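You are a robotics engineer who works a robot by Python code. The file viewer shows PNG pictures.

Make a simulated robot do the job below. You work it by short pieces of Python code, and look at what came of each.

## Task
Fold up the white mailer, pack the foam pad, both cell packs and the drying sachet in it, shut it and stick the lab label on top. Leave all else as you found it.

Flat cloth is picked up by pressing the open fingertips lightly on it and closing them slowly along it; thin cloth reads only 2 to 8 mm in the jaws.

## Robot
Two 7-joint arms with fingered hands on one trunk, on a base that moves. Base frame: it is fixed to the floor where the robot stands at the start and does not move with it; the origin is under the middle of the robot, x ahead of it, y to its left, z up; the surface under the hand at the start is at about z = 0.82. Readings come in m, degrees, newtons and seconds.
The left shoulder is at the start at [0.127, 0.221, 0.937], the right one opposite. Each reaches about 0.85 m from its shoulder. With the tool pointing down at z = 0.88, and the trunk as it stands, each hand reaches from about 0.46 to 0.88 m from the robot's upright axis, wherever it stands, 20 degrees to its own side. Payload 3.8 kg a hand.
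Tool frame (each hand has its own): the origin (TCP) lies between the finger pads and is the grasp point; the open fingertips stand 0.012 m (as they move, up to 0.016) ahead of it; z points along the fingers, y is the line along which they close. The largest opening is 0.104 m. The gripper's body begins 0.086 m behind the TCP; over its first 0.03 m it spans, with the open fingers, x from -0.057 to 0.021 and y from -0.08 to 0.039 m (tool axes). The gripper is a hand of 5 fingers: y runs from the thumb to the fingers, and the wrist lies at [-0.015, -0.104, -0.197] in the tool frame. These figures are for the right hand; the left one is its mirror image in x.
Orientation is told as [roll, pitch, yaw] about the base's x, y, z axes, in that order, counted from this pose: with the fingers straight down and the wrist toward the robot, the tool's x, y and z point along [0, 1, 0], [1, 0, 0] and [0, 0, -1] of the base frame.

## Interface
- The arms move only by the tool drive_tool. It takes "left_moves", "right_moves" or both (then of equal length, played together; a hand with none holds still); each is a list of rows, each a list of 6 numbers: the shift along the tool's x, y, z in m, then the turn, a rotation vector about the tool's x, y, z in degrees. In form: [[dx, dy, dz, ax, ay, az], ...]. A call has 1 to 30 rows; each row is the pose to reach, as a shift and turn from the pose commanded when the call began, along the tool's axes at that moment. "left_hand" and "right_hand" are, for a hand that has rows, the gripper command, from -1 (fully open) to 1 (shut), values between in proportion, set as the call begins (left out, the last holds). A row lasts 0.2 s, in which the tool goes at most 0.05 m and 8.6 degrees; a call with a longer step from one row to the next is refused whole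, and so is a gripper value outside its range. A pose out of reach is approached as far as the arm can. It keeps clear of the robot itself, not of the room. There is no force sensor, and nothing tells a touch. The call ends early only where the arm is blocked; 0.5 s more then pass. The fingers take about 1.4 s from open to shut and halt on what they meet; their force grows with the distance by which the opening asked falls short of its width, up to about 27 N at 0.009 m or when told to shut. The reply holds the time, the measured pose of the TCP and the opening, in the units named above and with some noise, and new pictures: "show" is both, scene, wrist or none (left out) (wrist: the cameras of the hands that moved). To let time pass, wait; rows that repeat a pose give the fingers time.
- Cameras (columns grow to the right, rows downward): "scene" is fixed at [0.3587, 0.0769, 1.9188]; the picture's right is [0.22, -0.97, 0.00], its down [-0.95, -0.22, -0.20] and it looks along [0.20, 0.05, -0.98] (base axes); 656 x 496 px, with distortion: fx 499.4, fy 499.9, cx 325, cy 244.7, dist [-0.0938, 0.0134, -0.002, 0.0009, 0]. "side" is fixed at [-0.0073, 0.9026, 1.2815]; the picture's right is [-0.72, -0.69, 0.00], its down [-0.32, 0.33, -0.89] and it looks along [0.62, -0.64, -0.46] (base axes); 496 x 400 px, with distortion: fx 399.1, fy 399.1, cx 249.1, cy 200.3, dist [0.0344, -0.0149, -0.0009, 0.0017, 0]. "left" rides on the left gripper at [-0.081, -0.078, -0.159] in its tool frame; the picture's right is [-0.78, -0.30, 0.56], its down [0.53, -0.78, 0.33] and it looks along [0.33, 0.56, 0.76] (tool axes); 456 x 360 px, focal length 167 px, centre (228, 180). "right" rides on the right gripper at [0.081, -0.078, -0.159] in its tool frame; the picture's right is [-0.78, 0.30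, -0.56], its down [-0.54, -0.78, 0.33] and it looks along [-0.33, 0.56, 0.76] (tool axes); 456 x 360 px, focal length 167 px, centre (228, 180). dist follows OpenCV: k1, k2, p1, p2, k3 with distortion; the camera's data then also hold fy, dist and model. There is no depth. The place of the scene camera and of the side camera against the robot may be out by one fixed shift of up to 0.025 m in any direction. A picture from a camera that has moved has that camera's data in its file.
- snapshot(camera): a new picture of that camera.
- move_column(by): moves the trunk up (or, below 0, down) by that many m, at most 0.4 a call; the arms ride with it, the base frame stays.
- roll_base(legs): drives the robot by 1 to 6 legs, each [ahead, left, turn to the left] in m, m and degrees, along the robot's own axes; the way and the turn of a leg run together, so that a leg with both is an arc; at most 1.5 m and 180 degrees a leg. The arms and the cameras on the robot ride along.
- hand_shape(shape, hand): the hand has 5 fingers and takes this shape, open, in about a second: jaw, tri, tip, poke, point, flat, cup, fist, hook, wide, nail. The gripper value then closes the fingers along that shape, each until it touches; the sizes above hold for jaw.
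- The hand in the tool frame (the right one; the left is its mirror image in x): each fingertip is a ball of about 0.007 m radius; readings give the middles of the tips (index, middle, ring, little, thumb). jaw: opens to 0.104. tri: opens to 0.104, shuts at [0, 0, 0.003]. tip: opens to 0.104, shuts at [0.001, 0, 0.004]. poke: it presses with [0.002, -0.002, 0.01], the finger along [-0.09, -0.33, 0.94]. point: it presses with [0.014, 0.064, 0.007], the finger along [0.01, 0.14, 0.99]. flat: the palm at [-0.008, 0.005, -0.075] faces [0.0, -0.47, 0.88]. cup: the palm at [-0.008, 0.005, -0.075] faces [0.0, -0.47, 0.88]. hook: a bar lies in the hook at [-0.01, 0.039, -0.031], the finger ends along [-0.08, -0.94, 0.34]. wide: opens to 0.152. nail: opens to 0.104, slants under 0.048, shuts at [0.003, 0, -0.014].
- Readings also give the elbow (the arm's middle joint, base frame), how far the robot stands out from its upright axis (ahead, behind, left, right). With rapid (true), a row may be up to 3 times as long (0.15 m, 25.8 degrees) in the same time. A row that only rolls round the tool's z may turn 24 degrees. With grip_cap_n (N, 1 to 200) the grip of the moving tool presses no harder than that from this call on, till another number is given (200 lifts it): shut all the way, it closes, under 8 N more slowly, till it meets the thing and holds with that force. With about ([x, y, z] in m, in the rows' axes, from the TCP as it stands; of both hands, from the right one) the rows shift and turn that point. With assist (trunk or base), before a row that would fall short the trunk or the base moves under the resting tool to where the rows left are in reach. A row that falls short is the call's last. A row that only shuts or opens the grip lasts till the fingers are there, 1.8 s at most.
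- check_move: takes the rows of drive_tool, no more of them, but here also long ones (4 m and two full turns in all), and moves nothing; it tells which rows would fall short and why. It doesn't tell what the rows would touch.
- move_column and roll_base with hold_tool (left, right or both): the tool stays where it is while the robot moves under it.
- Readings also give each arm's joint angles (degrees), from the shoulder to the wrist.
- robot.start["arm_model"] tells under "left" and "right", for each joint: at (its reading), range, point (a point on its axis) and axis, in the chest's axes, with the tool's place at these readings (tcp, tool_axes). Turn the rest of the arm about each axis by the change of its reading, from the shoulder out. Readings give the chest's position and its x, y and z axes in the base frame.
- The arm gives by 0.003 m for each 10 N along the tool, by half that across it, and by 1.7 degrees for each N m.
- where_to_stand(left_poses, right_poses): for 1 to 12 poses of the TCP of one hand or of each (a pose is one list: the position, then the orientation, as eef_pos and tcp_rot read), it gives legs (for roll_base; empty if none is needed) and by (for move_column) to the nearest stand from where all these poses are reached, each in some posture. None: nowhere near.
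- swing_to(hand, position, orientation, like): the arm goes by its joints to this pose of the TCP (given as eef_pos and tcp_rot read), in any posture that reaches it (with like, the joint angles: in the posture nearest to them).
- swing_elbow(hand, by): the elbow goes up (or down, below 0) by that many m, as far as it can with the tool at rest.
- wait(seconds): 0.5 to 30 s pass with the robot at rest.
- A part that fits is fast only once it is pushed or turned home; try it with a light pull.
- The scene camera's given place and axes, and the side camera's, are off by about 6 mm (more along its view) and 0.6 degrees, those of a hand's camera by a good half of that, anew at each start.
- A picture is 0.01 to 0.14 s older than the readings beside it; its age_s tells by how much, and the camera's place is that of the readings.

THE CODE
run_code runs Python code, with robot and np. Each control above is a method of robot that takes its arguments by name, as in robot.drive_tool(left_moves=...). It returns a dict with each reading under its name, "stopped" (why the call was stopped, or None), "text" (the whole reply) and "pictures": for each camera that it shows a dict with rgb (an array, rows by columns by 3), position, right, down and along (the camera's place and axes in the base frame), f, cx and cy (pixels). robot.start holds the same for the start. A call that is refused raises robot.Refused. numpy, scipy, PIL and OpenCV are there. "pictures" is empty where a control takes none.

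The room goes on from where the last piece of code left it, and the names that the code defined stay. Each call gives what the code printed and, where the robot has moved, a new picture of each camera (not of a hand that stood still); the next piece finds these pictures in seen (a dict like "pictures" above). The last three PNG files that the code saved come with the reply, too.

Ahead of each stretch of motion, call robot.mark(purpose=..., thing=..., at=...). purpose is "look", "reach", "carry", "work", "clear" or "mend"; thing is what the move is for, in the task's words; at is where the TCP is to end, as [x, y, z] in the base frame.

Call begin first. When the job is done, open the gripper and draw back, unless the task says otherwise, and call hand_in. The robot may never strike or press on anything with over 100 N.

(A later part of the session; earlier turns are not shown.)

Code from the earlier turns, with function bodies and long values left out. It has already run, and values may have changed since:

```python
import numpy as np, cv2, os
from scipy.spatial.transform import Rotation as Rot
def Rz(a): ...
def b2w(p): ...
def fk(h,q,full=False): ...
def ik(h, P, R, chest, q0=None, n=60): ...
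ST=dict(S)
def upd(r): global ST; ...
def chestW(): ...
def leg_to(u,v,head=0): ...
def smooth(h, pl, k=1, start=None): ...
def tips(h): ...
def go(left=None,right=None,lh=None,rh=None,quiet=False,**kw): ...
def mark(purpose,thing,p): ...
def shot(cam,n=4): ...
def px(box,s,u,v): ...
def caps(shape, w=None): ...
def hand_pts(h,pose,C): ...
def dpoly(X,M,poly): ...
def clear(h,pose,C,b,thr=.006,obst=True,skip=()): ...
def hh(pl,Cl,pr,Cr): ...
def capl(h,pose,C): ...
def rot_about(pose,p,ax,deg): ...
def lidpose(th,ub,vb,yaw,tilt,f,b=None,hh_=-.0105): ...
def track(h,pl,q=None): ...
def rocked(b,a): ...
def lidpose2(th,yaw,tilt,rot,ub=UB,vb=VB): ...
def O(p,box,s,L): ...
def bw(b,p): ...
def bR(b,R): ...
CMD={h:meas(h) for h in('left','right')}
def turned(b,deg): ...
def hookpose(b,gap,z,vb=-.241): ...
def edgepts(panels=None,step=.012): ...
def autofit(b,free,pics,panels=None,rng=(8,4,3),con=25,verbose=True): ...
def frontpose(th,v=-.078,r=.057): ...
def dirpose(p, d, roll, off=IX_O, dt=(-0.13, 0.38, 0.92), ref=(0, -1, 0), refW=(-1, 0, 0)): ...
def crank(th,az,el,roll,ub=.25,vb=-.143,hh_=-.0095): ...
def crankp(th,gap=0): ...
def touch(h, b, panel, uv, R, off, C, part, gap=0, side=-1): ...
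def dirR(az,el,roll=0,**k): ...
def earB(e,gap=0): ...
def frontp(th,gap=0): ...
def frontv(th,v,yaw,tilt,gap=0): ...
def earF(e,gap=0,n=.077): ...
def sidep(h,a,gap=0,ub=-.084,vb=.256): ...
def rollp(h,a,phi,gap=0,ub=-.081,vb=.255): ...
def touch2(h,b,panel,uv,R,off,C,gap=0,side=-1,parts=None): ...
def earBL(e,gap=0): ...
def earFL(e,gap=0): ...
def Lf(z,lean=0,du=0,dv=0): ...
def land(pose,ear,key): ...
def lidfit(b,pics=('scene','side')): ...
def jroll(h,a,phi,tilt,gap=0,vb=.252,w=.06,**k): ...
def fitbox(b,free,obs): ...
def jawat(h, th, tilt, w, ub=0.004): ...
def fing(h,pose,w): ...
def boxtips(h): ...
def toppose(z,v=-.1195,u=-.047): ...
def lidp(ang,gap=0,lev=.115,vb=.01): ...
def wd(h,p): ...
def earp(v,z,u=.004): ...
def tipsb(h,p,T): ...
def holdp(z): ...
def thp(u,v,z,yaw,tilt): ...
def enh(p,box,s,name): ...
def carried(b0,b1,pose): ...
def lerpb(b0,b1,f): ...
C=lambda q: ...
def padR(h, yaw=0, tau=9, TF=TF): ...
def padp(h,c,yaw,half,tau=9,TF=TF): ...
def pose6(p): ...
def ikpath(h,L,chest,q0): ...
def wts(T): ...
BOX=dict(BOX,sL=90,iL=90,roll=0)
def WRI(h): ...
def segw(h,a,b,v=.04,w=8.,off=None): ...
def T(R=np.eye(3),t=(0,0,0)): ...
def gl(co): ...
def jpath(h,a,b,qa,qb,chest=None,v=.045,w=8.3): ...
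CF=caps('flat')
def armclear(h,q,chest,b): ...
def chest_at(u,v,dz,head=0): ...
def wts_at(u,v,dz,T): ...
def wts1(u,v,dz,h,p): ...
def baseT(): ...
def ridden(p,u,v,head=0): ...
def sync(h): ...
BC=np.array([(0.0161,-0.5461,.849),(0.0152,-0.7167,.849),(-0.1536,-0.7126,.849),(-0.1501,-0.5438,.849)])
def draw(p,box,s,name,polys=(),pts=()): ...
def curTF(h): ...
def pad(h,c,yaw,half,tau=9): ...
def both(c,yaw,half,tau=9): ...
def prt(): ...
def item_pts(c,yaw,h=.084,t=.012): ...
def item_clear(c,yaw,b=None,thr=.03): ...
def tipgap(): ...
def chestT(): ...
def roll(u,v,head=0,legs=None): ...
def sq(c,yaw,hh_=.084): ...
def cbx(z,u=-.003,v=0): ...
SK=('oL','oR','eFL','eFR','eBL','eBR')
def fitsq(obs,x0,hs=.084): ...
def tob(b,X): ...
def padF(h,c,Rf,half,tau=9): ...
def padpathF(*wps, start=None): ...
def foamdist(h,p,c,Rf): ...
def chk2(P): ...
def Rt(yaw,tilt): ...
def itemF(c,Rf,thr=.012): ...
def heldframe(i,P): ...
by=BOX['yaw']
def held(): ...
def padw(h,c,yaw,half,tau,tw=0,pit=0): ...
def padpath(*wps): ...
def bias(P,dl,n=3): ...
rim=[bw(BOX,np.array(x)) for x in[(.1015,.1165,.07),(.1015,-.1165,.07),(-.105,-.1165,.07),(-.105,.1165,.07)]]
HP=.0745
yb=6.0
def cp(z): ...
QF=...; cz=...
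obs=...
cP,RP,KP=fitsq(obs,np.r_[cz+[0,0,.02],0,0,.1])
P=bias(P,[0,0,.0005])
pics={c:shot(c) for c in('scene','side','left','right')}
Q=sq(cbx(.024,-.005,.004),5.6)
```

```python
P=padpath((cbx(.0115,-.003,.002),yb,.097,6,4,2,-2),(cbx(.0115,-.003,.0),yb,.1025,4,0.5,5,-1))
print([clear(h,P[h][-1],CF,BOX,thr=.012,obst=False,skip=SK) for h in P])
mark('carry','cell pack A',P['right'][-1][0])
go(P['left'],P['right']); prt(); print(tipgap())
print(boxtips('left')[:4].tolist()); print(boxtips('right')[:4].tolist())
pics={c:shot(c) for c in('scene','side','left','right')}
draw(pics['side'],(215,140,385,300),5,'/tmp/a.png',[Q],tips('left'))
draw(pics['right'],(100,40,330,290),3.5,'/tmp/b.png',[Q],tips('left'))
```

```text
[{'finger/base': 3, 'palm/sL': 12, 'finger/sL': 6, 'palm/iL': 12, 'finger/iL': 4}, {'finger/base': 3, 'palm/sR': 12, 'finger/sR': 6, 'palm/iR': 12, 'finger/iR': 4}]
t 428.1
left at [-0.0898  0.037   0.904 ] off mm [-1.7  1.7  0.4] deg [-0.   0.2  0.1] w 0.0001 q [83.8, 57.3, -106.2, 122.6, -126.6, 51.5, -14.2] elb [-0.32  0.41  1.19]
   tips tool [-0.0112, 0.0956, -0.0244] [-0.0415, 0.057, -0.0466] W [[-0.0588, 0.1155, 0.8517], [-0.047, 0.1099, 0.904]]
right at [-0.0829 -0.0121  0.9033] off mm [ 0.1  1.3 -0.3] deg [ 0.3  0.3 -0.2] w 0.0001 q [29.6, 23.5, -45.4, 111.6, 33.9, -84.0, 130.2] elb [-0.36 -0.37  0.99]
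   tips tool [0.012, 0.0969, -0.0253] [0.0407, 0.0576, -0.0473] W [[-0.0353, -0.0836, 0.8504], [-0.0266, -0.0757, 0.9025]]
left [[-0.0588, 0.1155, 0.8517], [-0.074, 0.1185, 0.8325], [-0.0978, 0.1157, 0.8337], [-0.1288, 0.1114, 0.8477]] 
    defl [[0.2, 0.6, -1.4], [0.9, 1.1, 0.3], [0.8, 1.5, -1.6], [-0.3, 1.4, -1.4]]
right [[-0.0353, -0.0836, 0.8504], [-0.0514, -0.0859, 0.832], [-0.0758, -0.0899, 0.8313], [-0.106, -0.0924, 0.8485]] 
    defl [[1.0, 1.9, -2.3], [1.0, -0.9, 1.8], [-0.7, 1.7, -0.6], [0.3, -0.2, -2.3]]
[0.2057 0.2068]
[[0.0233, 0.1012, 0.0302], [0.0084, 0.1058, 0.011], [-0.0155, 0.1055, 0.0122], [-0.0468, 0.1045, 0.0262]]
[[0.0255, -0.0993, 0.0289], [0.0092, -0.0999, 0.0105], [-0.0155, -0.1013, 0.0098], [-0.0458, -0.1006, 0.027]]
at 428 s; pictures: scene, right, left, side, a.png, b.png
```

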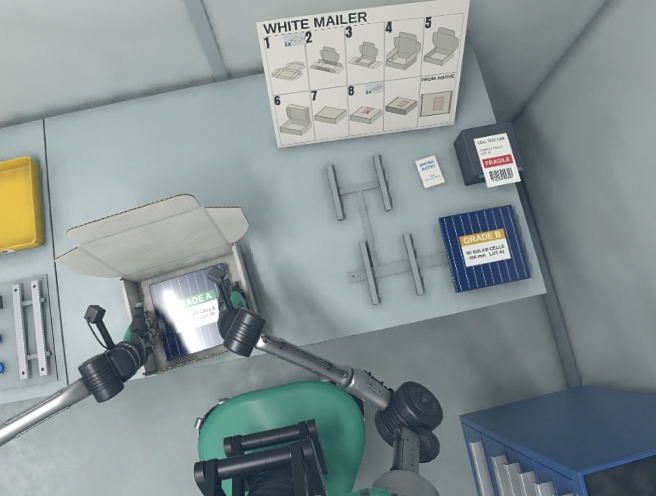

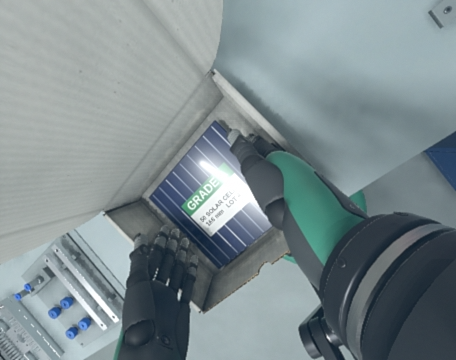

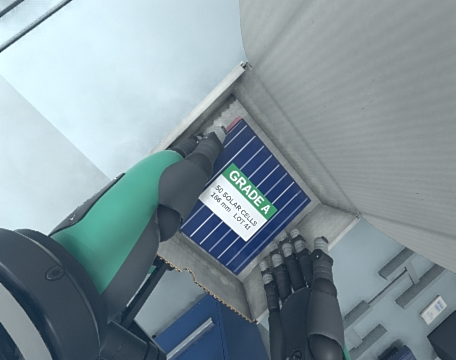

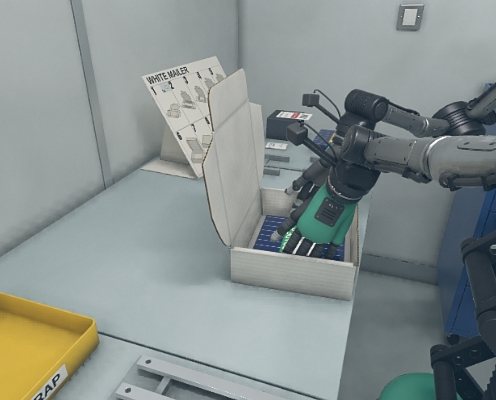

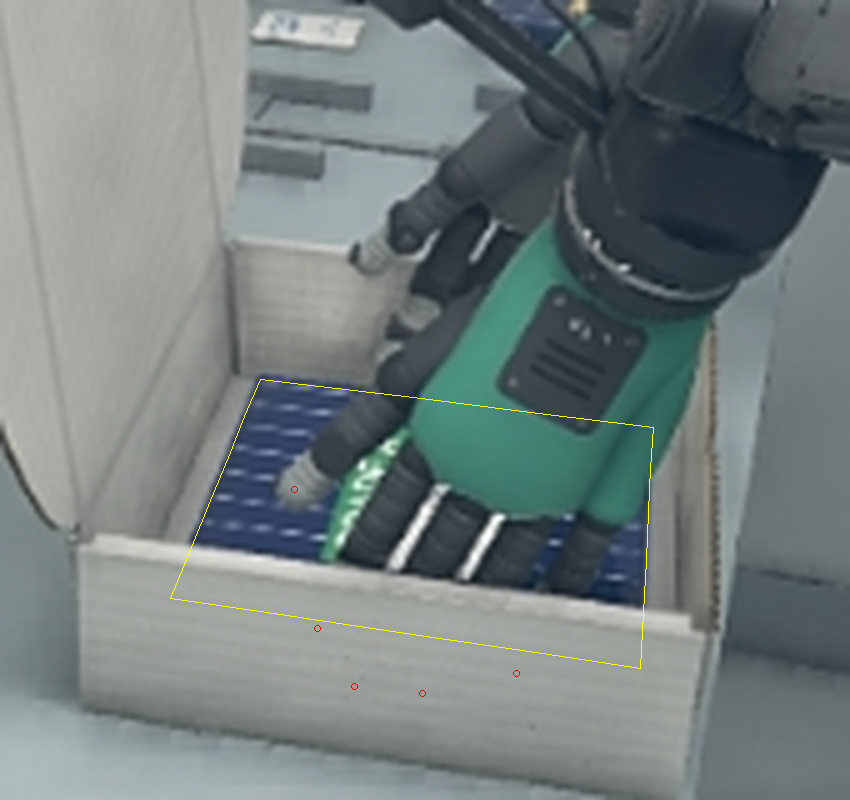

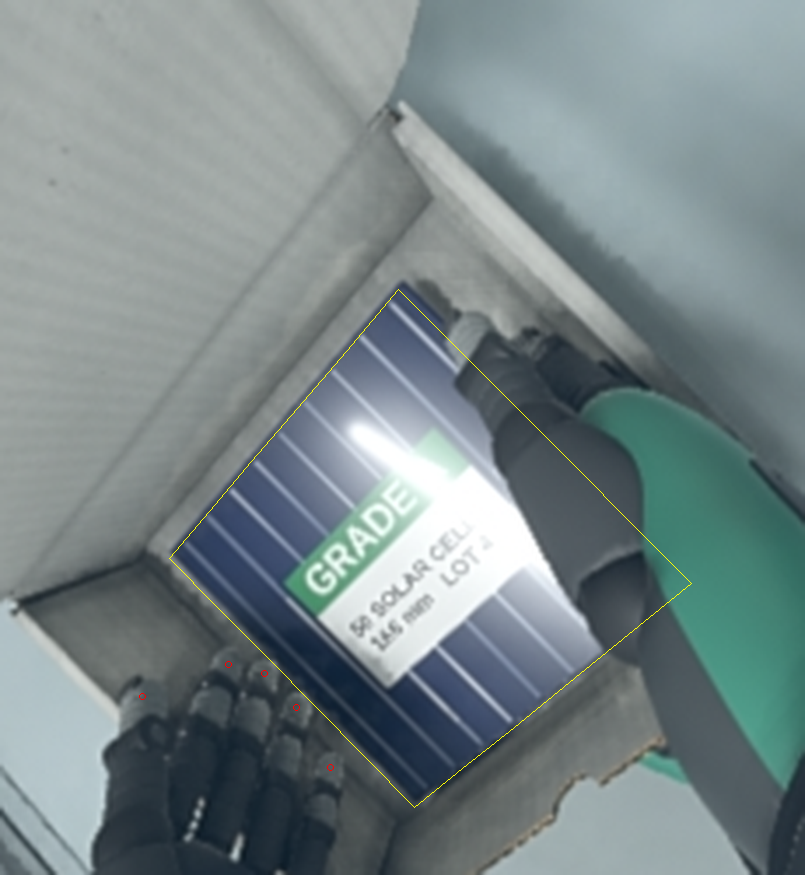

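```python
P=padpath((cbx(.045),by,.101,2,0,5),(cbx(.104),by,.099,2,3,3,2),(np.array([-.075,-.13,.93]),6,.103,4,12,0,5))
for h in P: P[h]=P[h][:3]+smooth(h,P[h][3:],1,start=P[h][2])
PB=np.array([-0.0681,-0.6298,0.8340]); BY=-0.9
def wts_poses(u,v,head,PL,PR):
    o0,B0=baseT(); B1=Rz(np.radians(head)); o1=np.array([u,v,0])
    f=lambda p:pose6((o0+B0@B1.T@(p[0]-o1),B0@B1.T@p[1]))
    r_=robot.where_to_stand(left_poses=[f(p) for p in PL],right_poses=[f(p) for p in PR]); return r_['text'].replace('\n',' ')
for s in[(-.50,-.33,0),(-.50,-.33,-10),(-.50,-.33,-20),(-.48,-.33,-15),(-.52,-.33,-20),(-.50,-.31,-20)]:
    L=[[padw(h,PB+[0,0,dz],BY,hf,14,0,6) for dz,hf in((0,.075),(.09,.075),(0,.1))] for h in('left','right')]
    ch=chest_at(s[0],s[1],0,s[2]); out=''
    for h,l_ in zip(('left','right'),L):
        q,e,m,el=ik(h,*l_[0],ch,ST[h+'_joint angles'],60); out+=f' {q.round().astype(int).tolist()} e{e:.3f} m{m:.0f} el{el.round(2)}'
    print(s,wts_poses(*s,*L),out)
if chk2(P):
    mark('clear','cell pack A',P['right'][-1][0])
    ok=go(P['left'],P['right']); prt()
```

```text
(-0.5, -0.33, 0) legs: [] by: -0.2  [72, 0, -99, 89, -144, 52, 4] e0.000 m20 el[-0.2  -0.14  1.12] [-19, 46, 22, 111, 83, -70, 76] e0.000 m33 el[-0.52 -0.77  1.04]
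(-0.5, -0.33, -10) legs: [] by: -0.2  [73, 10, -98, 97, -148, 56, 11] e0.000 m16 el[-0.16 -0.14  1.12] [6, 62, -13, 104, 92, -58, 77] e0.000 m40 el[-0.52 -0.81  1.09]
(-0.5, -0.33, -20) legs: [[0.0, -0.075, 0.0]] by: 0.0  [72, 22, -97, 105, -152, 60, 16] e0.000 m12 el[-0.12 -0.15  1.12] [29, 51, -33, 95, 87, -65, 76] e0.000 m49 el[-0.52 -0.79  1.06]
(-0.48, -0.33, -15) legs: [] by: -0.2  [73, 15, -100, 103, -151, 59, 17] e0.000 m13 el[-0.12 -0.15  1.13] [14, 60, -21, 104, 91, -60, 77] e0.000 m40 el[-0.52 -0.81  1.08]
(-0.52, -0.33, -20) legs: [[0.0, -0.075, 0.0]] by: 0.0  [71, 22, -95, 102, -150, 58, 13] e0.000 m14 el[-0.14 -0.14  1.12] [33, 47, -34, 91, 86, -66, 76] e0.000 m49 el[-0.52 -0.78  1.06]
(-0.5, -0.31, -20) legs: [[0.0, -0.075, 0.0]] by: 0.0  [74, 18, -99, 100, -150, 59, 18] e0.000 m14 el[-0.12 -0.15  1.13] [29, 51, -31, 92, 89, -66, 73] e0.000 m49 el[-0.52 -0.77  1.07]
every row is in reach
t 430.4
left at [-0.107  -0.0909  1.012 ] off mm [-1.   0.3 -0.1] deg [ 0.1  0.4 -0. ] w 0.0001 q [86.9, 44.7, -96.8, 128.5, -129.8, 55.5, -1.1] elb [-0.27  0.36  1.2 ]
   tips tool [-0.0112, 0.0956, -0.0244] [-0.0415, 0.057, -0.0466] W [[-0.0617, -0.0264, 0.9516], [-0.057, -0.0231, 1.0052]]
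right at [-0.0964 -0.1749  1.0116] off mm [ 0.8 -0.4 -0.5] deg [-0.2  0.  -0.3] w 0.0001 q [12.4, 46.2, -8.7, 126.0, 68.0, -79.2, 108.8] elb [-0.43 -0.48  1.03]
   tips tool [0.012, 0.0969, -0.0253] [0.0407, 0.0576, -0.0473] W [[-0.0374, -0.2302, 0.9513], [-0.0342, -0.2322, 1.0046]]
left [[-0.0617, -0.0264, 0.9516], [-0.0742, -0.0258, 0.9302], [-0.098, -0.0264, 0.9287], [-0.1308, -0.0253, 0.9388]] 
    defl [[0.2, 0.6, -1.4], [0.9, 1.1, 0.3], [0.8, 1.5, -1.6], [-0.3, 1.4, -1.4]]
right [[-0.0374, -0.2302, 0.9513], [-0.0516, -0.2316, 0.931], [-0.0753, -0.2358, 0.9272], [-0.1065, -0.2441, 0.9403]] 
    defl [[1.0, 1.9, -2.3], [0.6, -0.2, 0.4], [-0.7, 1.7, -0.6], [0.3, -0.2, -2.3]]
at 430 s; pictures: scene, right, left, side
```

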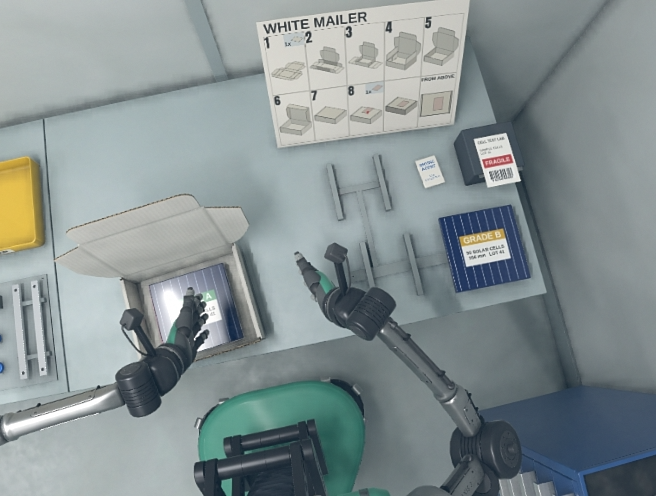

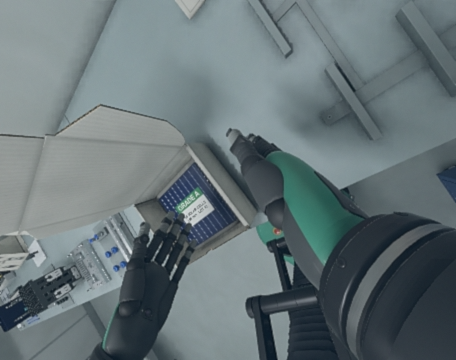

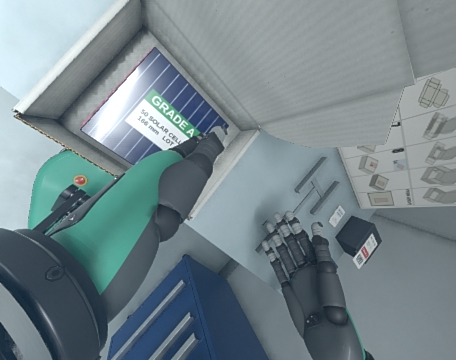

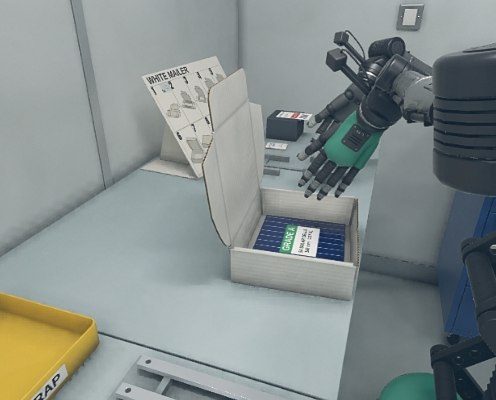

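```python
def wts_h(u,v,head,h,PL,dz=0):
    o0,B0=baseT(); B1=Rz(np.radians(head)); o1=np.array([u,v,dz])
    f=lambda p:pose6((o0+B0@B1.T@(p[0]-o1),B0@B1.T@p[1]))
    r_=robot.where_to_stand(**{h+'_poses':[f(p) for p in PL]}); return 'ok' if (not r_['legs'] and r_['by']==0) else f"{r_['legs']},{r_['by']}"
for s in[(-.48,-.33,0),(-.48,-.33,-10),(-.48,-.33,-20),(-.48,-.33,-30),(-.44,-.33,-10),(-.44,-.33,-20),(-.44,-.36,-20),(-.44,-.33,-30)]:
    print(s,[(h,[wts_h(*s,h,[padw(h,PB+[0,0,dz],BY,.075,14,0,6)]) for dz in(0,.09)]) for h in('left','right')])
pics={c:shot(c) for c in('scene','side','left','right')}
enh(pics['left'],(120,220,290,360),6,'/tmp/a.png')
```

```text
(-0.48, -0.33, 0) [('left', ['ok', 'ok']), ('right', ['ok', 'ok'])]
(-0.48, -0.33, -10) [('left', ['ok', 'ok']), ('right', ['ok', 'ok'])]
(-0.48, -0.33, -20) [('left', ['ok', 'ok']), ('right', ['ok', 'ok'])]
(-0.48, -0.33, -30) [('left', ['ok', 'ok']), ('right', ['ok', 'ok'])]
(-0.44, -0.33, -10) [('left', ['ok', 'ok']), ('right', ['ok', 'ok'])]
(-0.44, -0.33, -20) [('left', ['ok', 'ok']), ('right', ['ok', 'ok'])]
(-0.44, -0.36, -20) [('left', ['ok', 'ok']), ('right', ['ok', 'ok'])]
(-0.44, -0.33, -30) [('left', ['ok', 'ok']), ('right', ['ok', 'ok'])]
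at 430 s; pictures: scene, side, a.png
```

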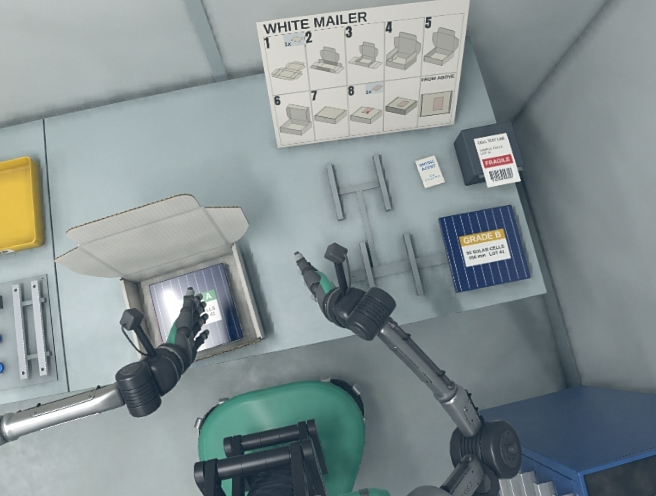

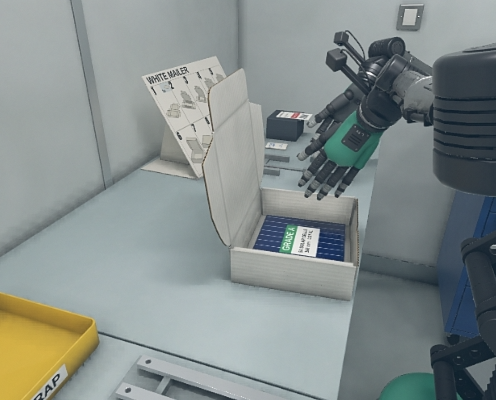

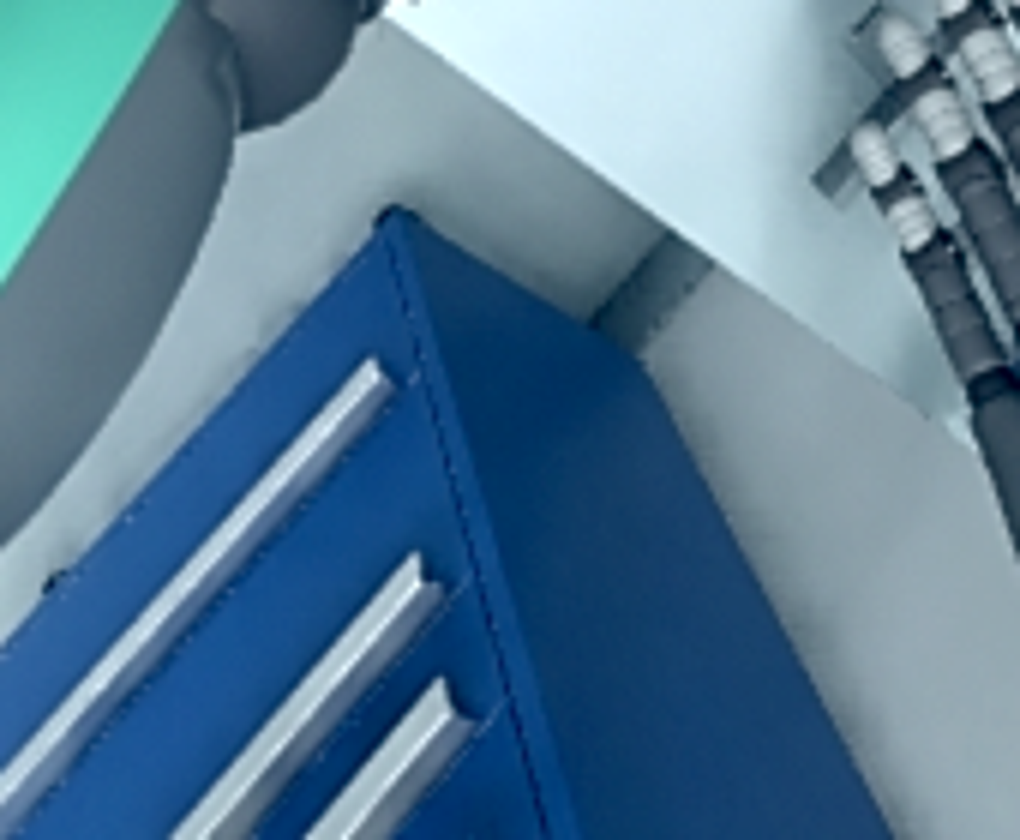

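```python
B2=autofit(dict(BOX),['u','v','yaw','lid','dR','dL'],[pics['scene'],pics['side'],pics['left']]); BOX.update(B2); by=BOX['yaw']
picsX=pics
print(leg_to(-.47,-.325,-8))
def arcpose(u,v,head,t):
    o0,B0=baseT(); a,l_,d=leg_to(u,v,head); th=np.radians(d)
    s=np.linspace(0,t,50); x=np.trapz(a*np.cos(th*s)-l_*np.sin(th*s),s); y=np.trapz(a*np.sin(th*s)+l_*np.cos(th*s),s)
    o=o0+B0@[x,y,0]; B=B0@Rz(th*t); return lambda p:(o+B@B0.T@(p[0]-o0),B@B0.T@p[1])
try: np.trapz
except AttributeError: np.trapz=np.trapezoid
for t in np.linspace(0,1,6):
    f=arcpose(-.47,-.325,-8,t); print([clear(h,f(CMD[h]),CF,BOX,thr=.025,skip=SK) for h in('left','right')],f((b2w(ST['right_elbow']),np.eye(3)))[0].round(3),f(CMD['right'])[0].round(3))
mark('reach','cell pack B',padw('right',PB,BY,.1,14,0,6)[0])
rr=roll(-.47,-.325,-8)
for h in('left','right'): CMD[h]=(sync(h)[0],CMD[h][1])
P=padpath((PB+[0,0,.05],BY,.104,5,14,2,6),(PB,BY,.098,3,14,2,6))
for h in P: P[h]=smooth(h,P[h],1)
for h in P: print([clear(h,p,CF,BOX,thr=.009) for p in P[h]])
chk2(P)
```

```text
{'u': -0.0709, 'v': 0.0135, 'yaw': 6.1419, 'lid': -4.4506, 'dR': 11.419, 'dL': -1.3619} n [196, 159, 48] med 0.81
[0.07537391139968201, -0.27669788523373806, -8.194553859345003]
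[{}, {}] [-0.433 -0.475  1.033] [-0.097 -0.174  1.012]
[{}, {}] [-0.43  -0.533  1.033] [-0.087 -0.242  1.012]
[{}, {}] [-0.43  -0.591  1.033] [-0.078 -0.31   1.012]
[{}, {}] [-0.431 -0.649  1.033] [-0.071 -0.378  1.012]
[{}, {}] [-0.434 -0.707  1.033] [-0.067 -0.447  1.012]
[{}, {}] [-0.439 -0.765  1.033] [-0.064 -0.515  1.012]
stopped None stand [-0.4695 -0.3268  0.    ] -7.77 t 433.1
left at [-0.0613 -0.4307  1.0127] off mm [-1.7 -1.7  0.6] deg [ 0.2  0.3 -0.2] w 0.0001 q [86.9, 44.7, -96.8, 128.5, -129.8, 55.5, -1.2] elb [-0.16  0.04  1.2 ]
   tips tool [-0.0112, 0.0956, -0.0244] [-0.0415, 0.057, -0.0466] W [[-0.0074, -0.3731, 0.9525], [-0.0023, -0.3706, 1.006]]
right at [-0.0606 -0.515   1.0135] off mm [ 1.8 -2.3  1.4] deg [-0.2  0.1 -0.4] w 0.0001 q [12.6, 46.1, -8.8, 126.0, 67.9, -79.3, 109.0] elb [-0.44 -0.77  1.03]
   tips tool [0.012, 0.0969, -0.0253] [0.0407, 0.0576, -0.0473] W [[-0.0099, -0.5779, 0.9532], [-0.0069, -0.5804, 1.0065]]
left n 35 res 0.0012 dp [-2.1 -1.3  0.1] dR [0.27 0.2  0.01]
right n 35 res 0.0013 dp [ 0.6 -1.   0.7] dR [-0.36 -0.09 -0.17]
[{}, {}, {}, {}, {}, {}, {'finger/B': 6}, {'finger/B': 4, 'finger/A': 8, 'finger/table': 6}]
[{}, {}, {}, {}, {}, {}, {'finger/B': 5}, {'finger/B': 3, 'finger/table': 6}]
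every row is in reach
at 433 s; pictures: scene, right, left, side
```

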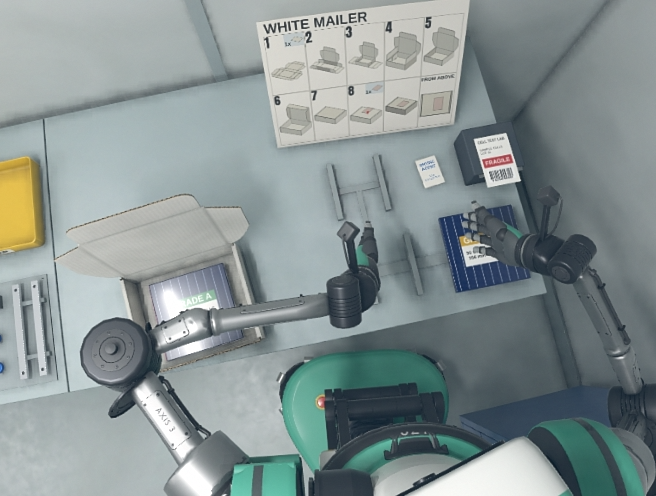

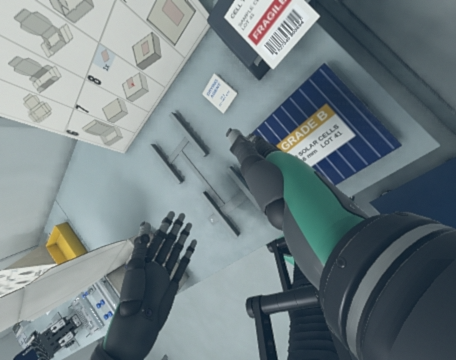

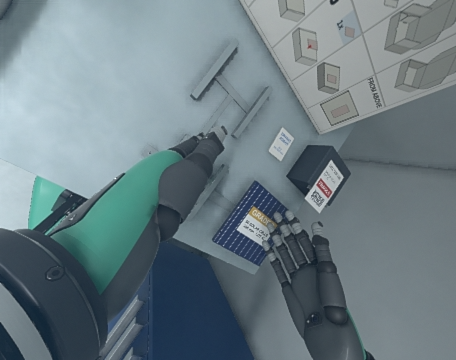

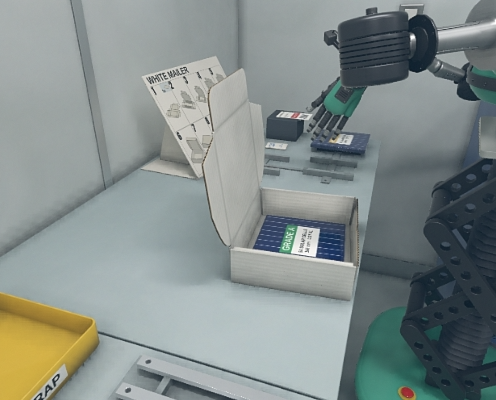

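```python
def ikmin(h,L,q0=None):
    ch=chestW(); q=np.array(q0 if q0 is not None else ST[h+'_joint angles'],float); out=[]
    for P_,R_ in L:
        Pc=ch[1].T@(P_-ch[0]); Rc=ch[1].T@R_
        for it in range(8):
            p,r_,pts,axs=fk(h,q,True); e=np.r_[Pc-p,0.3*Rot.from_matrix(Rc@r_.T).as_rotvec()]; J=np.r_[np.cross(axs,p-pts).T,0.3*axs.T]
            q=q+np.degrees(J.T@np.linalg.solve(J@J.T+1e-5*np.eye(6),e))
        out.append((q.round().astype(int).tolist(),(ch[1]@fk(h,q,True)[2][3]+ch[0]).round(3)))
    return out
for h in P: print(h,ikmin(h,P[h])[4::3])
e=ikmin('right',P['right'])[-1][1]; dcab=np.hypot(max(0,e[0]+.535),max(0,e[2]-.96))-.06; print('cabinet gap',dcab)
if dcab>.02:
    go(P['left'][:6],P['right'][:6],quiet=True); print(b2w(ST['right_elbow']).round(3))
    e=b2w(ST['right_elbow'])
    if np.hypot(max(0,e[0]+.535),max(0,e[2]-.96))>.09: go(P['left'][6:],P['right'][6:])
    prt(); print(tipgap())
    pics={c:shot(c) for c in('scene','left','right')}
    draw(pics['right'],(110,40,360,290),3.5,'/tmp/a.png',[BC],tips('left'))
    draw(pics['left'],(120,40,370,290),3.5,'/tmp/b.png',[BC],tips('right'))
```

```text
left [([79, 13, -98, 109, -145, 63, 15], array([-0.128, -0.112,  1.151])), ([74, 10, -102, 102, -151, 59, 17], array([-0.137, -0.129,  1.127]))]
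right [([-10, 50, 17, 112, 85, -76, 79], array([-0.516, -0.777,  1.05 ])), ([-11, 48, 14, 108, 83, -72, 74], array([-0.521, -0.765,  1.038]))]
cabinet gap 0.019246451024635874
at 433 s; pictures: none, as the robot has not moved
```

```python
rr=upd(robot.swing_elbow(hand='right',by=0.04)); print(rr['stopped'],b2w(ST['right_elbow']).round(3))
print(ikmin('right',P['right'])[-1])
if chk2(P):
    go(P['left'],P['right']); prt(); print(tipgap())
    pics={c:shot(c) for c in('scene','left','right')}
    draw(pics['right'],(110,40,360,290),3.5,'/tmp/a.png',[BC],tips('left'))
    draw(pics['left'],(120,40,370,290),3.5,'/tmp/b.png',[BC],tips('right'))
```

```text
None [-0.438 -0.792  1.07 ]
([-15, 59, 9, 108, 91, -62, 75], array([-0.523, -0.799,  1.082]))
every row is in reach
t 436.2
left at [-0.0958 -0.5911  0.9166] off mm [-2.  -0.6 -1.1] deg [ 0.2  0.1 -0.1] w 0.0001 q [73.3, 10.1, -101.1, 102.5, -150.9, 59.3, 16.5] elb [-0.14 -0.13  1.12]
   tips tool [-0.0112, 0.0956, -0.0244] [-0.0415, 0.057, -0.0466] W [[-0.0436, -0.5329, 0.8554], [-0.0398, -0.5284, 0.909]]
right at [-0.0964 -0.6685  0.9194] off mm [-1.4 -0.2  1.7] deg [-0.1  0.3 -0.4] w 0.0001 q [-14.5, 56.8, 10.6, 108.3, 89.3, -63.7, 75.5] elb [-0.52 -0.79  1.08]
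   tips tool [0.012, 0.0969, -0.0253] [0.0407, 0.0576, -0.0473] W [[-0.0457, -0.7301, 0.8577], [-0.0436, -0.7344, 0.9108]]
left [[-0.0436, -0.5329, 0.8554], [-0.0555, -0.5319, 0.8337], [-0.0793, -0.53, 0.8315], [-0.112, -0.5261, 0.8409]] 
    defl [[0.2, 0.6, -1.4], [0.9, 1.1, 0.3], [0.7, 1.7, -1.9], [-0.3, 1.4, -1.4]]
right [[-0.0457, -0.7301, 0.8577], [-0.0597, -0.7286, 0.8372], [-0.0836, -0.729, 0.833], [-0.1159, -0.7329, 0.8455]] 
    defl [[1.0, 1.9, -2.3], [0.6, -0.2, 0.4], [-0.7, 1.7, -0.6], [0.3, -0.2, -2.3]]
[0.1968 0.199 ]
at 436 s; pictures: scene, right, left, side, a.png, b.png
```

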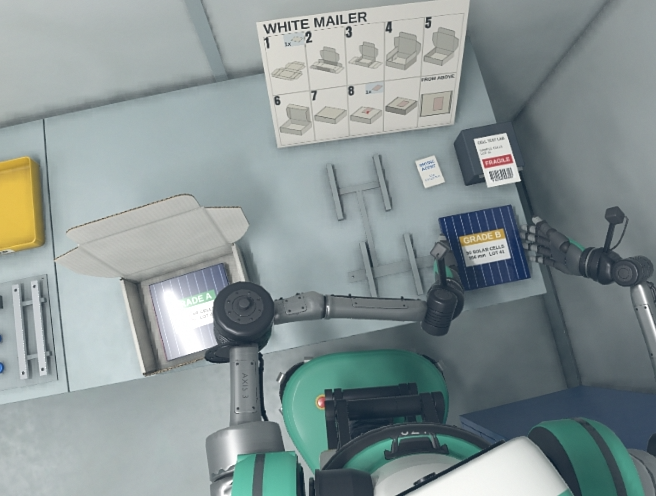

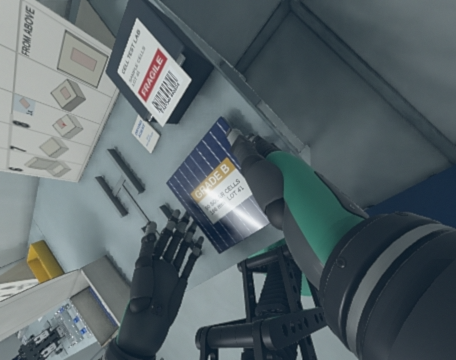

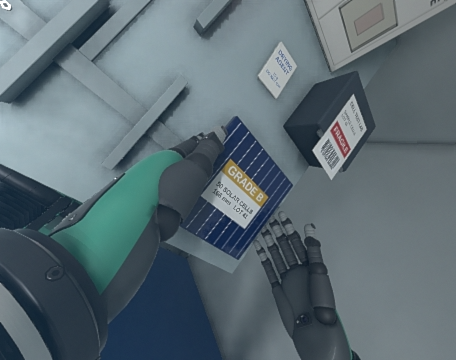

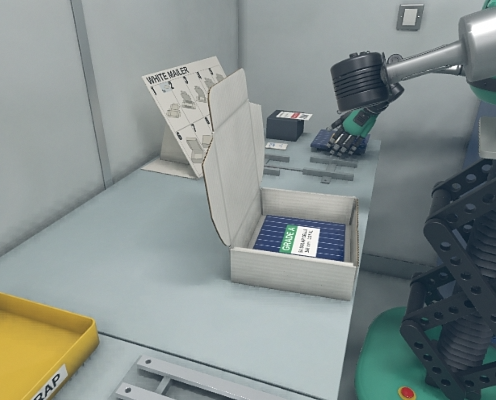

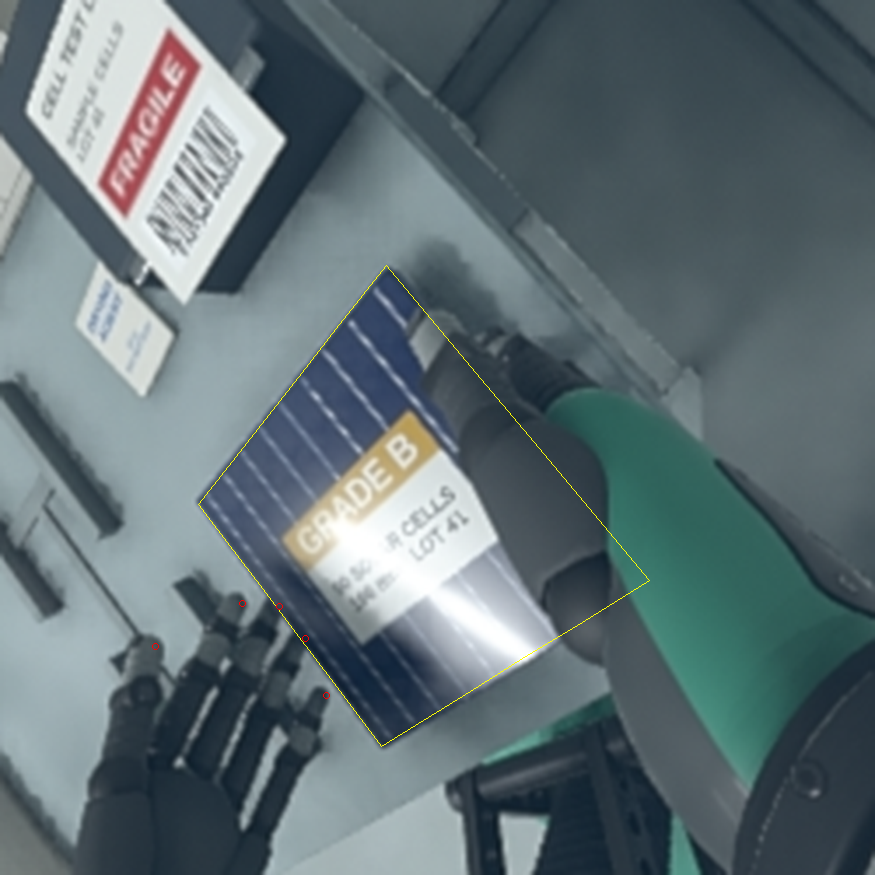

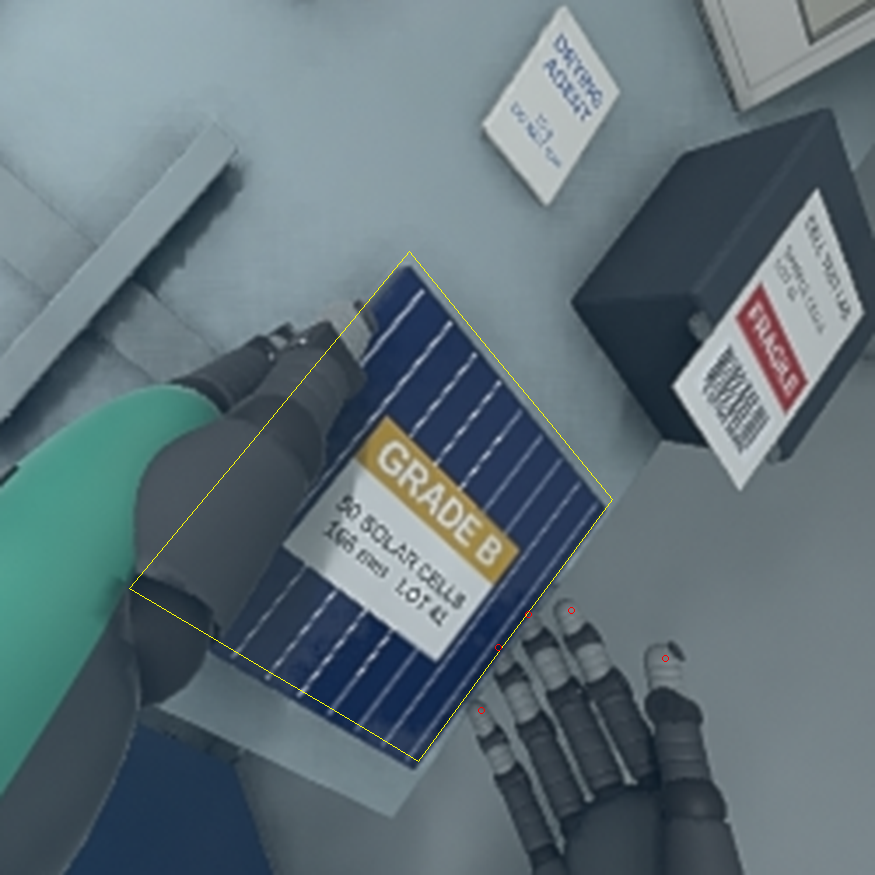

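```python
G=(14,1.5,6); HP=.0755
PB=np.array([-0.0680,-0.6298,0.8335])
def bias2(P,dl,dr):
    P['left']=[(p+np.asarray(dl),R) for p,R in P['left']]; P['right']=[(p+np.asarray(dr),R) for p,R in P['right']]; return P
P=padpath((PB,BY,.093,1,*G),(PB,BY,HP,4,*G),(PB+[0,0,.0015],BY,HP,3,*G),(PB+[0,0,.012],BY,HP,4,*G))
P=bias2(P,[0,0,.001],[0,0,-.001])
mark('carry','cell pack B',P['right'][-1][0])
go(P['left'],P['right']); prt(); print(tipgap())
pics={c:shot(c) for c in('scene','side','left','right')}
cz=held(); dz=cz[2]-.8335; print(cz,dz)
draw(pics['right'],(110,40,360,290),3.5,'/tmp/a.png',[BC+[0,0,dz]],tips('left'))
draw(pics['left'],(120,40,370,290),3.5,'/tmp/b.png',[BC+[0,0,dz]],tips('right'))
draw(pics['side'],(290,100,390,175),9,'/tmp/c.png',[BC+[0,0,dz],BC+[0,0,dz-.012]],tips('left'))
```

```text
t 439.2
left at [-0.0932 -0.6059  0.9243] off mm [ 1.4  6.8 -5.9] deg [1.9 0.6 0.5] w 0.0961 q [74.3, 6.5, -99.9, 99.5, -147.3, 61.3, 14.7] elb [-0.14 -0.15  1.13]
   tips tool [-0.0124, 0.0959, -0.0242] [-0.0415, 0.057, -0.0466] W [[-0.0403, -0.546, 0.8647], [-0.0373, -0.5428, 0.918]]
right at [-0.0945 -0.6527  0.9264] off mm [ 0.6 -6.7 -1.8] deg [-1.7  0.3 -0.9] w 0.0001 q [-15.1, 58.2, 10.1, 112.4, 86.6, -62.4, 80.2] elb [-0.53 -0.79  1.08]
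   tips tool [0.0121, 0.0966, -0.0253] [0.0407, 0.0576, -0.0473] W [[-0.0438, -0.7158, 0.8668], [-0.0416, -0.7188, 0.9198]]
left [[-0.0403, -0.546, 0.8647], [-0.0554, -0.5376, 0.8433], [-0.0789, -0.5401, 0.8388], [-0.1096, -0.5372, 0.8518]] 
    defl [[1.4, 0.9, -1.2], [-0.8, 2.6, -6.2], [-1.7, 3.5, -3.4], [0.6, 1.3, -3.2]]
right [[-0.0438, -0.7158, 0.8668], [-0.057, -0.7165, 0.8466], [-0.0805, -0.7133, 0.8441], [-0.1135, -0.7162, 0.8532]] 
    defl [[1.1, 1.6, -2.3], [1.5, 0.2, -1.0], [1.5, -0.5, 0.8], [0.1, -0.3, 0.9]]
[0.179  0.1733]
[-0.06792581 -0.62685588  0.84319763] 0.009697628119591739
at 439 s; pictures: scene, right, left, side, a.png, b.png, c.png
```

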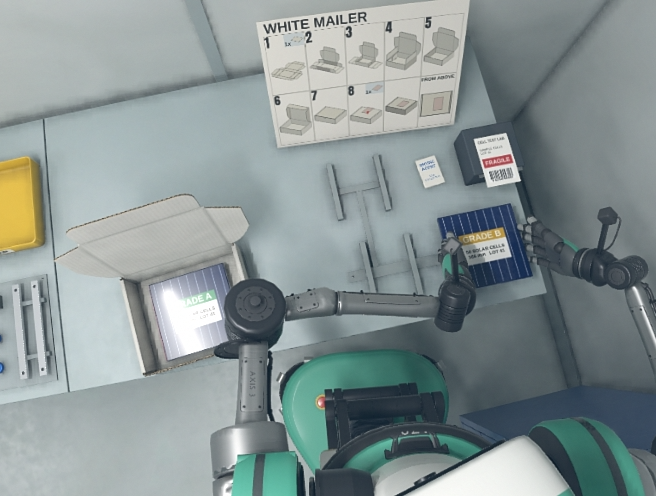

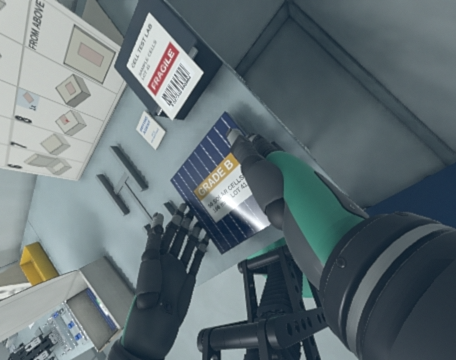

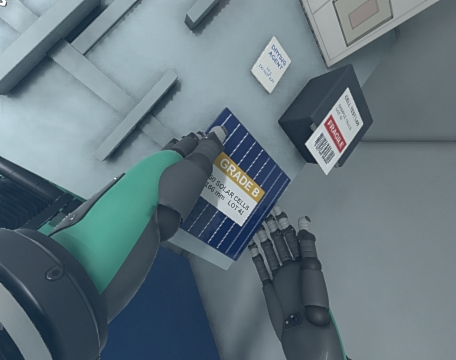

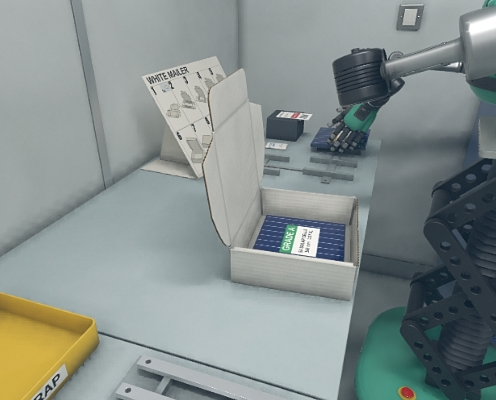

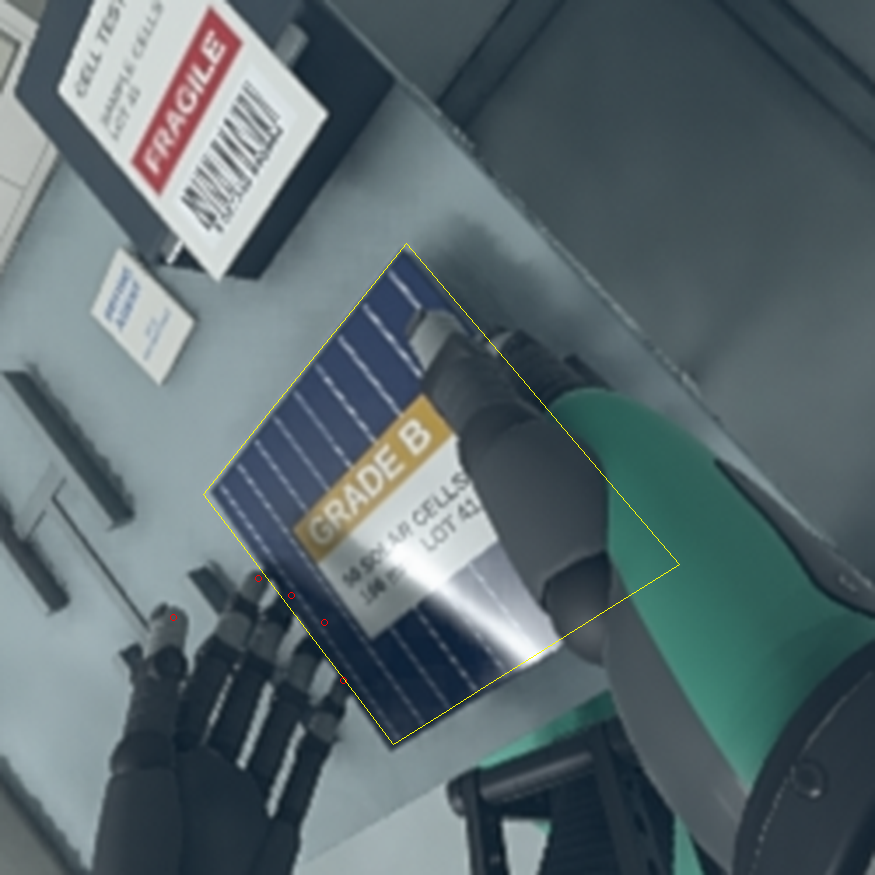

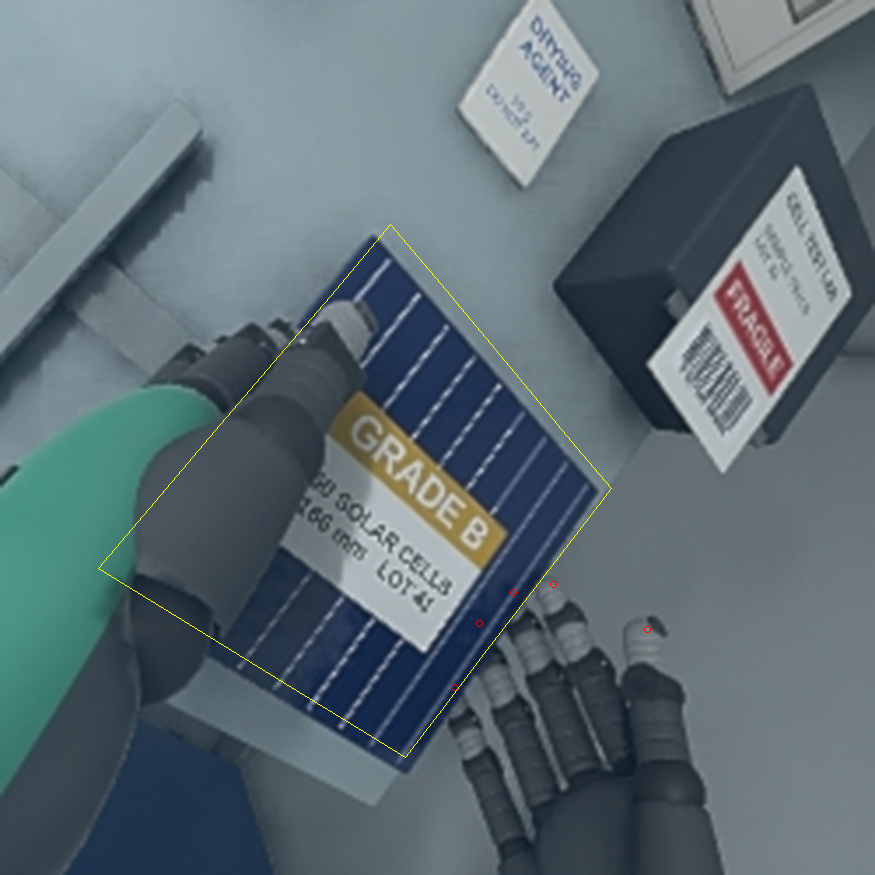

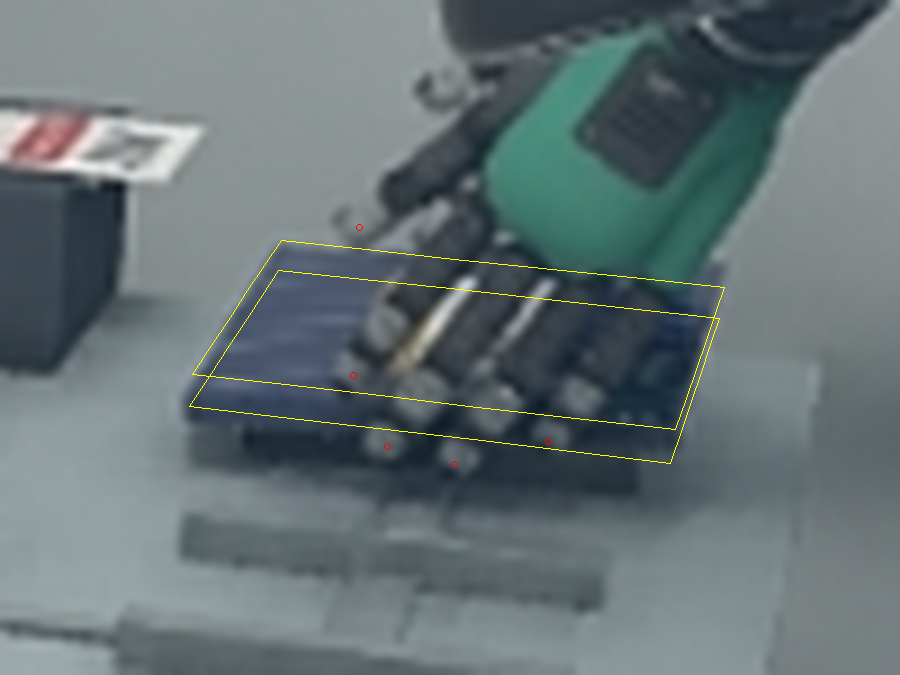

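```python
G=(14,.5,6); HP=.0748
XS=(-.515,-.09,0)
for h in('left','right'):
    print(h,[wts_h(*XS,h,[padw(h,c,6,.075,*G)]) for c in(cbx(.10),cbx(.03),np.array([-.08,-.13,.926]),np.array([-.08,-.06,.926]))])
def unride(p,u,v,head=0):
    o0,B0=baseT(); B1=Rz(np.radians(head)); return o0+B0@B1.T@(np.asarray(p)-[u,v,0])
cB1=unride([-.08,-.15,.926],*XS); yB1=6.0-7.77; print(cB1)
P=padpath((PB+[0,0,.021],BY,HP,1,14,1,6),(PB+[0,0.004,.055],BY,HP,3,*G),(np.array([-.066,-.595,.918]),-1.2,HP,3,*G),(cB1,yB1,HP,9,*G))
for h in P: P[h]=P[h][:1]+smooth(h,P[h][1:],1,start=P[h][0])
P=bias2(P,[0,0,.002],[0,0,-.001])
print(ikmin('right',P['right'])[::3]); print(ikmin('left',P['left'])[::3])
if chk2(P):
    mark('carry','cell pack B',P['right'][-1][0])
    go(P['left'],P['right']); prt(); print(tipgap())
    pics={c:shot(c) for c in('scene','side','left','right')}
    cz=held(); print(cz); Q=sq(cz+[0,0,.017],yB1)
    draw(pics['right'],(110,40,360,290),3.5,'/tmp/a.png',[Q],tips('left'))
    draw(pics['side'],(255,75,375,180),8,'/tmp/c.png',[Q,Q-[0,0,.012]],tips('left'))
```

```text
left ['ok', 'ok', 'ok', 'ok']
right ['ok', '[],-0.1', 'ok', '[],-0.1']
[-0.04651137 -0.44443042  0.926     ]
[([-14, 58, 10, 113, 89, -64, 79], array([-0.522, -0.798,  1.079])), ([-14, 60, 13, 116, 91, -66, 83], array([-0.52 , -0.804,  1.089])), ([-12, 62, 12, 122, 89, -66, 91], array([-0.512, -0.81 ,  1.097])), ([-3, 63, 1, 126, 83, -63, 101], array([-0.492, -0.813,  1.098])), ([8, 60, -12, 130, 75, -64, 111], array([-0.463, -0.804,  1.081])), ([17, 52, -22, 131, 65, -69, 120], array([-0.43 , -0.783,  1.055]))]
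[([75, 7, -99, 100, -148, 60, 14], array([-0.136, -0.147,  1.134])), ([78, 9, -96, 104, -144, 63, 13], array([-0.13 , -0.138,  1.15 ])), ([81, 15, -94, 112, -140, 64, 12], array([-0.125, -0.106,  1.165])), ([82, 25, -95, 120, -139, 63, 10], array([-0.129, -0.056,  1.172])), ([82, 36, -95, 127, -138, 60, 7], array([-0.144, -0.003,  1.18 ])), ([83, 47, -96, 132, -136, 56, 2], array([-0.169,  0.048,  1.189]))]
every row is in reach
t 443.2
left at [-0.0726 -0.419   1.0082] off mm [ 1.3  8.2 -3.5] deg [2.5 0.5 1.5] w 0.0961 q [83.9, 46.5, -95.9, 132.2, -134.7, 58.7, 2.3] elb [-0.17  0.05  1.19]
   tips tool [-0.0124, 0.0959, -0.0242] [-0.0415, 0.057, -0.0466] W [[-0.0188, -0.3592, 0.9493], [-0.0158, -0.3567, 1.0026]]
right at [-0.0732 -0.4686  1.0058] off mm [ 1.7 -8.6 -2.9] deg [-2.3 -0.  -1.8] w 0.0961 q [16.7, 52.6, -21.7, 131.7, 62.6, -70.1, 121.3] elb [-0.43 -0.78  1.06]
   tips tool [0.0121, 0.0966, -0.0253] [0.0407, 0.0576, -0.0473] W [[-0.023, -0.533, 0.947], [-0.0212, -0.5355, 1.0001]]
left [[-0.0188, -0.3592, 0.9493], [-0.0338, -0.3562, 0.9277], [-0.0565, -0.356, 0.9256], [-0.088, -0.3501, 0.9356]] 
    defl [[1.4, 0.9, -1.2], [-0.6, 0.4, -0.8], [0.3, 0.8, -1.0], [0.2, 1.6, -2.2]]
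right [[-0.023, -0.533, 0.947], [-0.0364, -0.5338, 0.925], [-0.0609, -0.5326, 0.9237], [-0.0927, -0.5351, 0.9337]] 
    defl [[1.1, 1.6, -2.3], [0.3, 1.5, -0.5], [0.1, 0.3, -1.5], [0.4, 0.3, -1.7]]
[0.1776 0.1767]
[-0.04691088 -0.44465919  0.92548175]
at 443 s; pictures: scene, right, left, side, a.png, c.png
```

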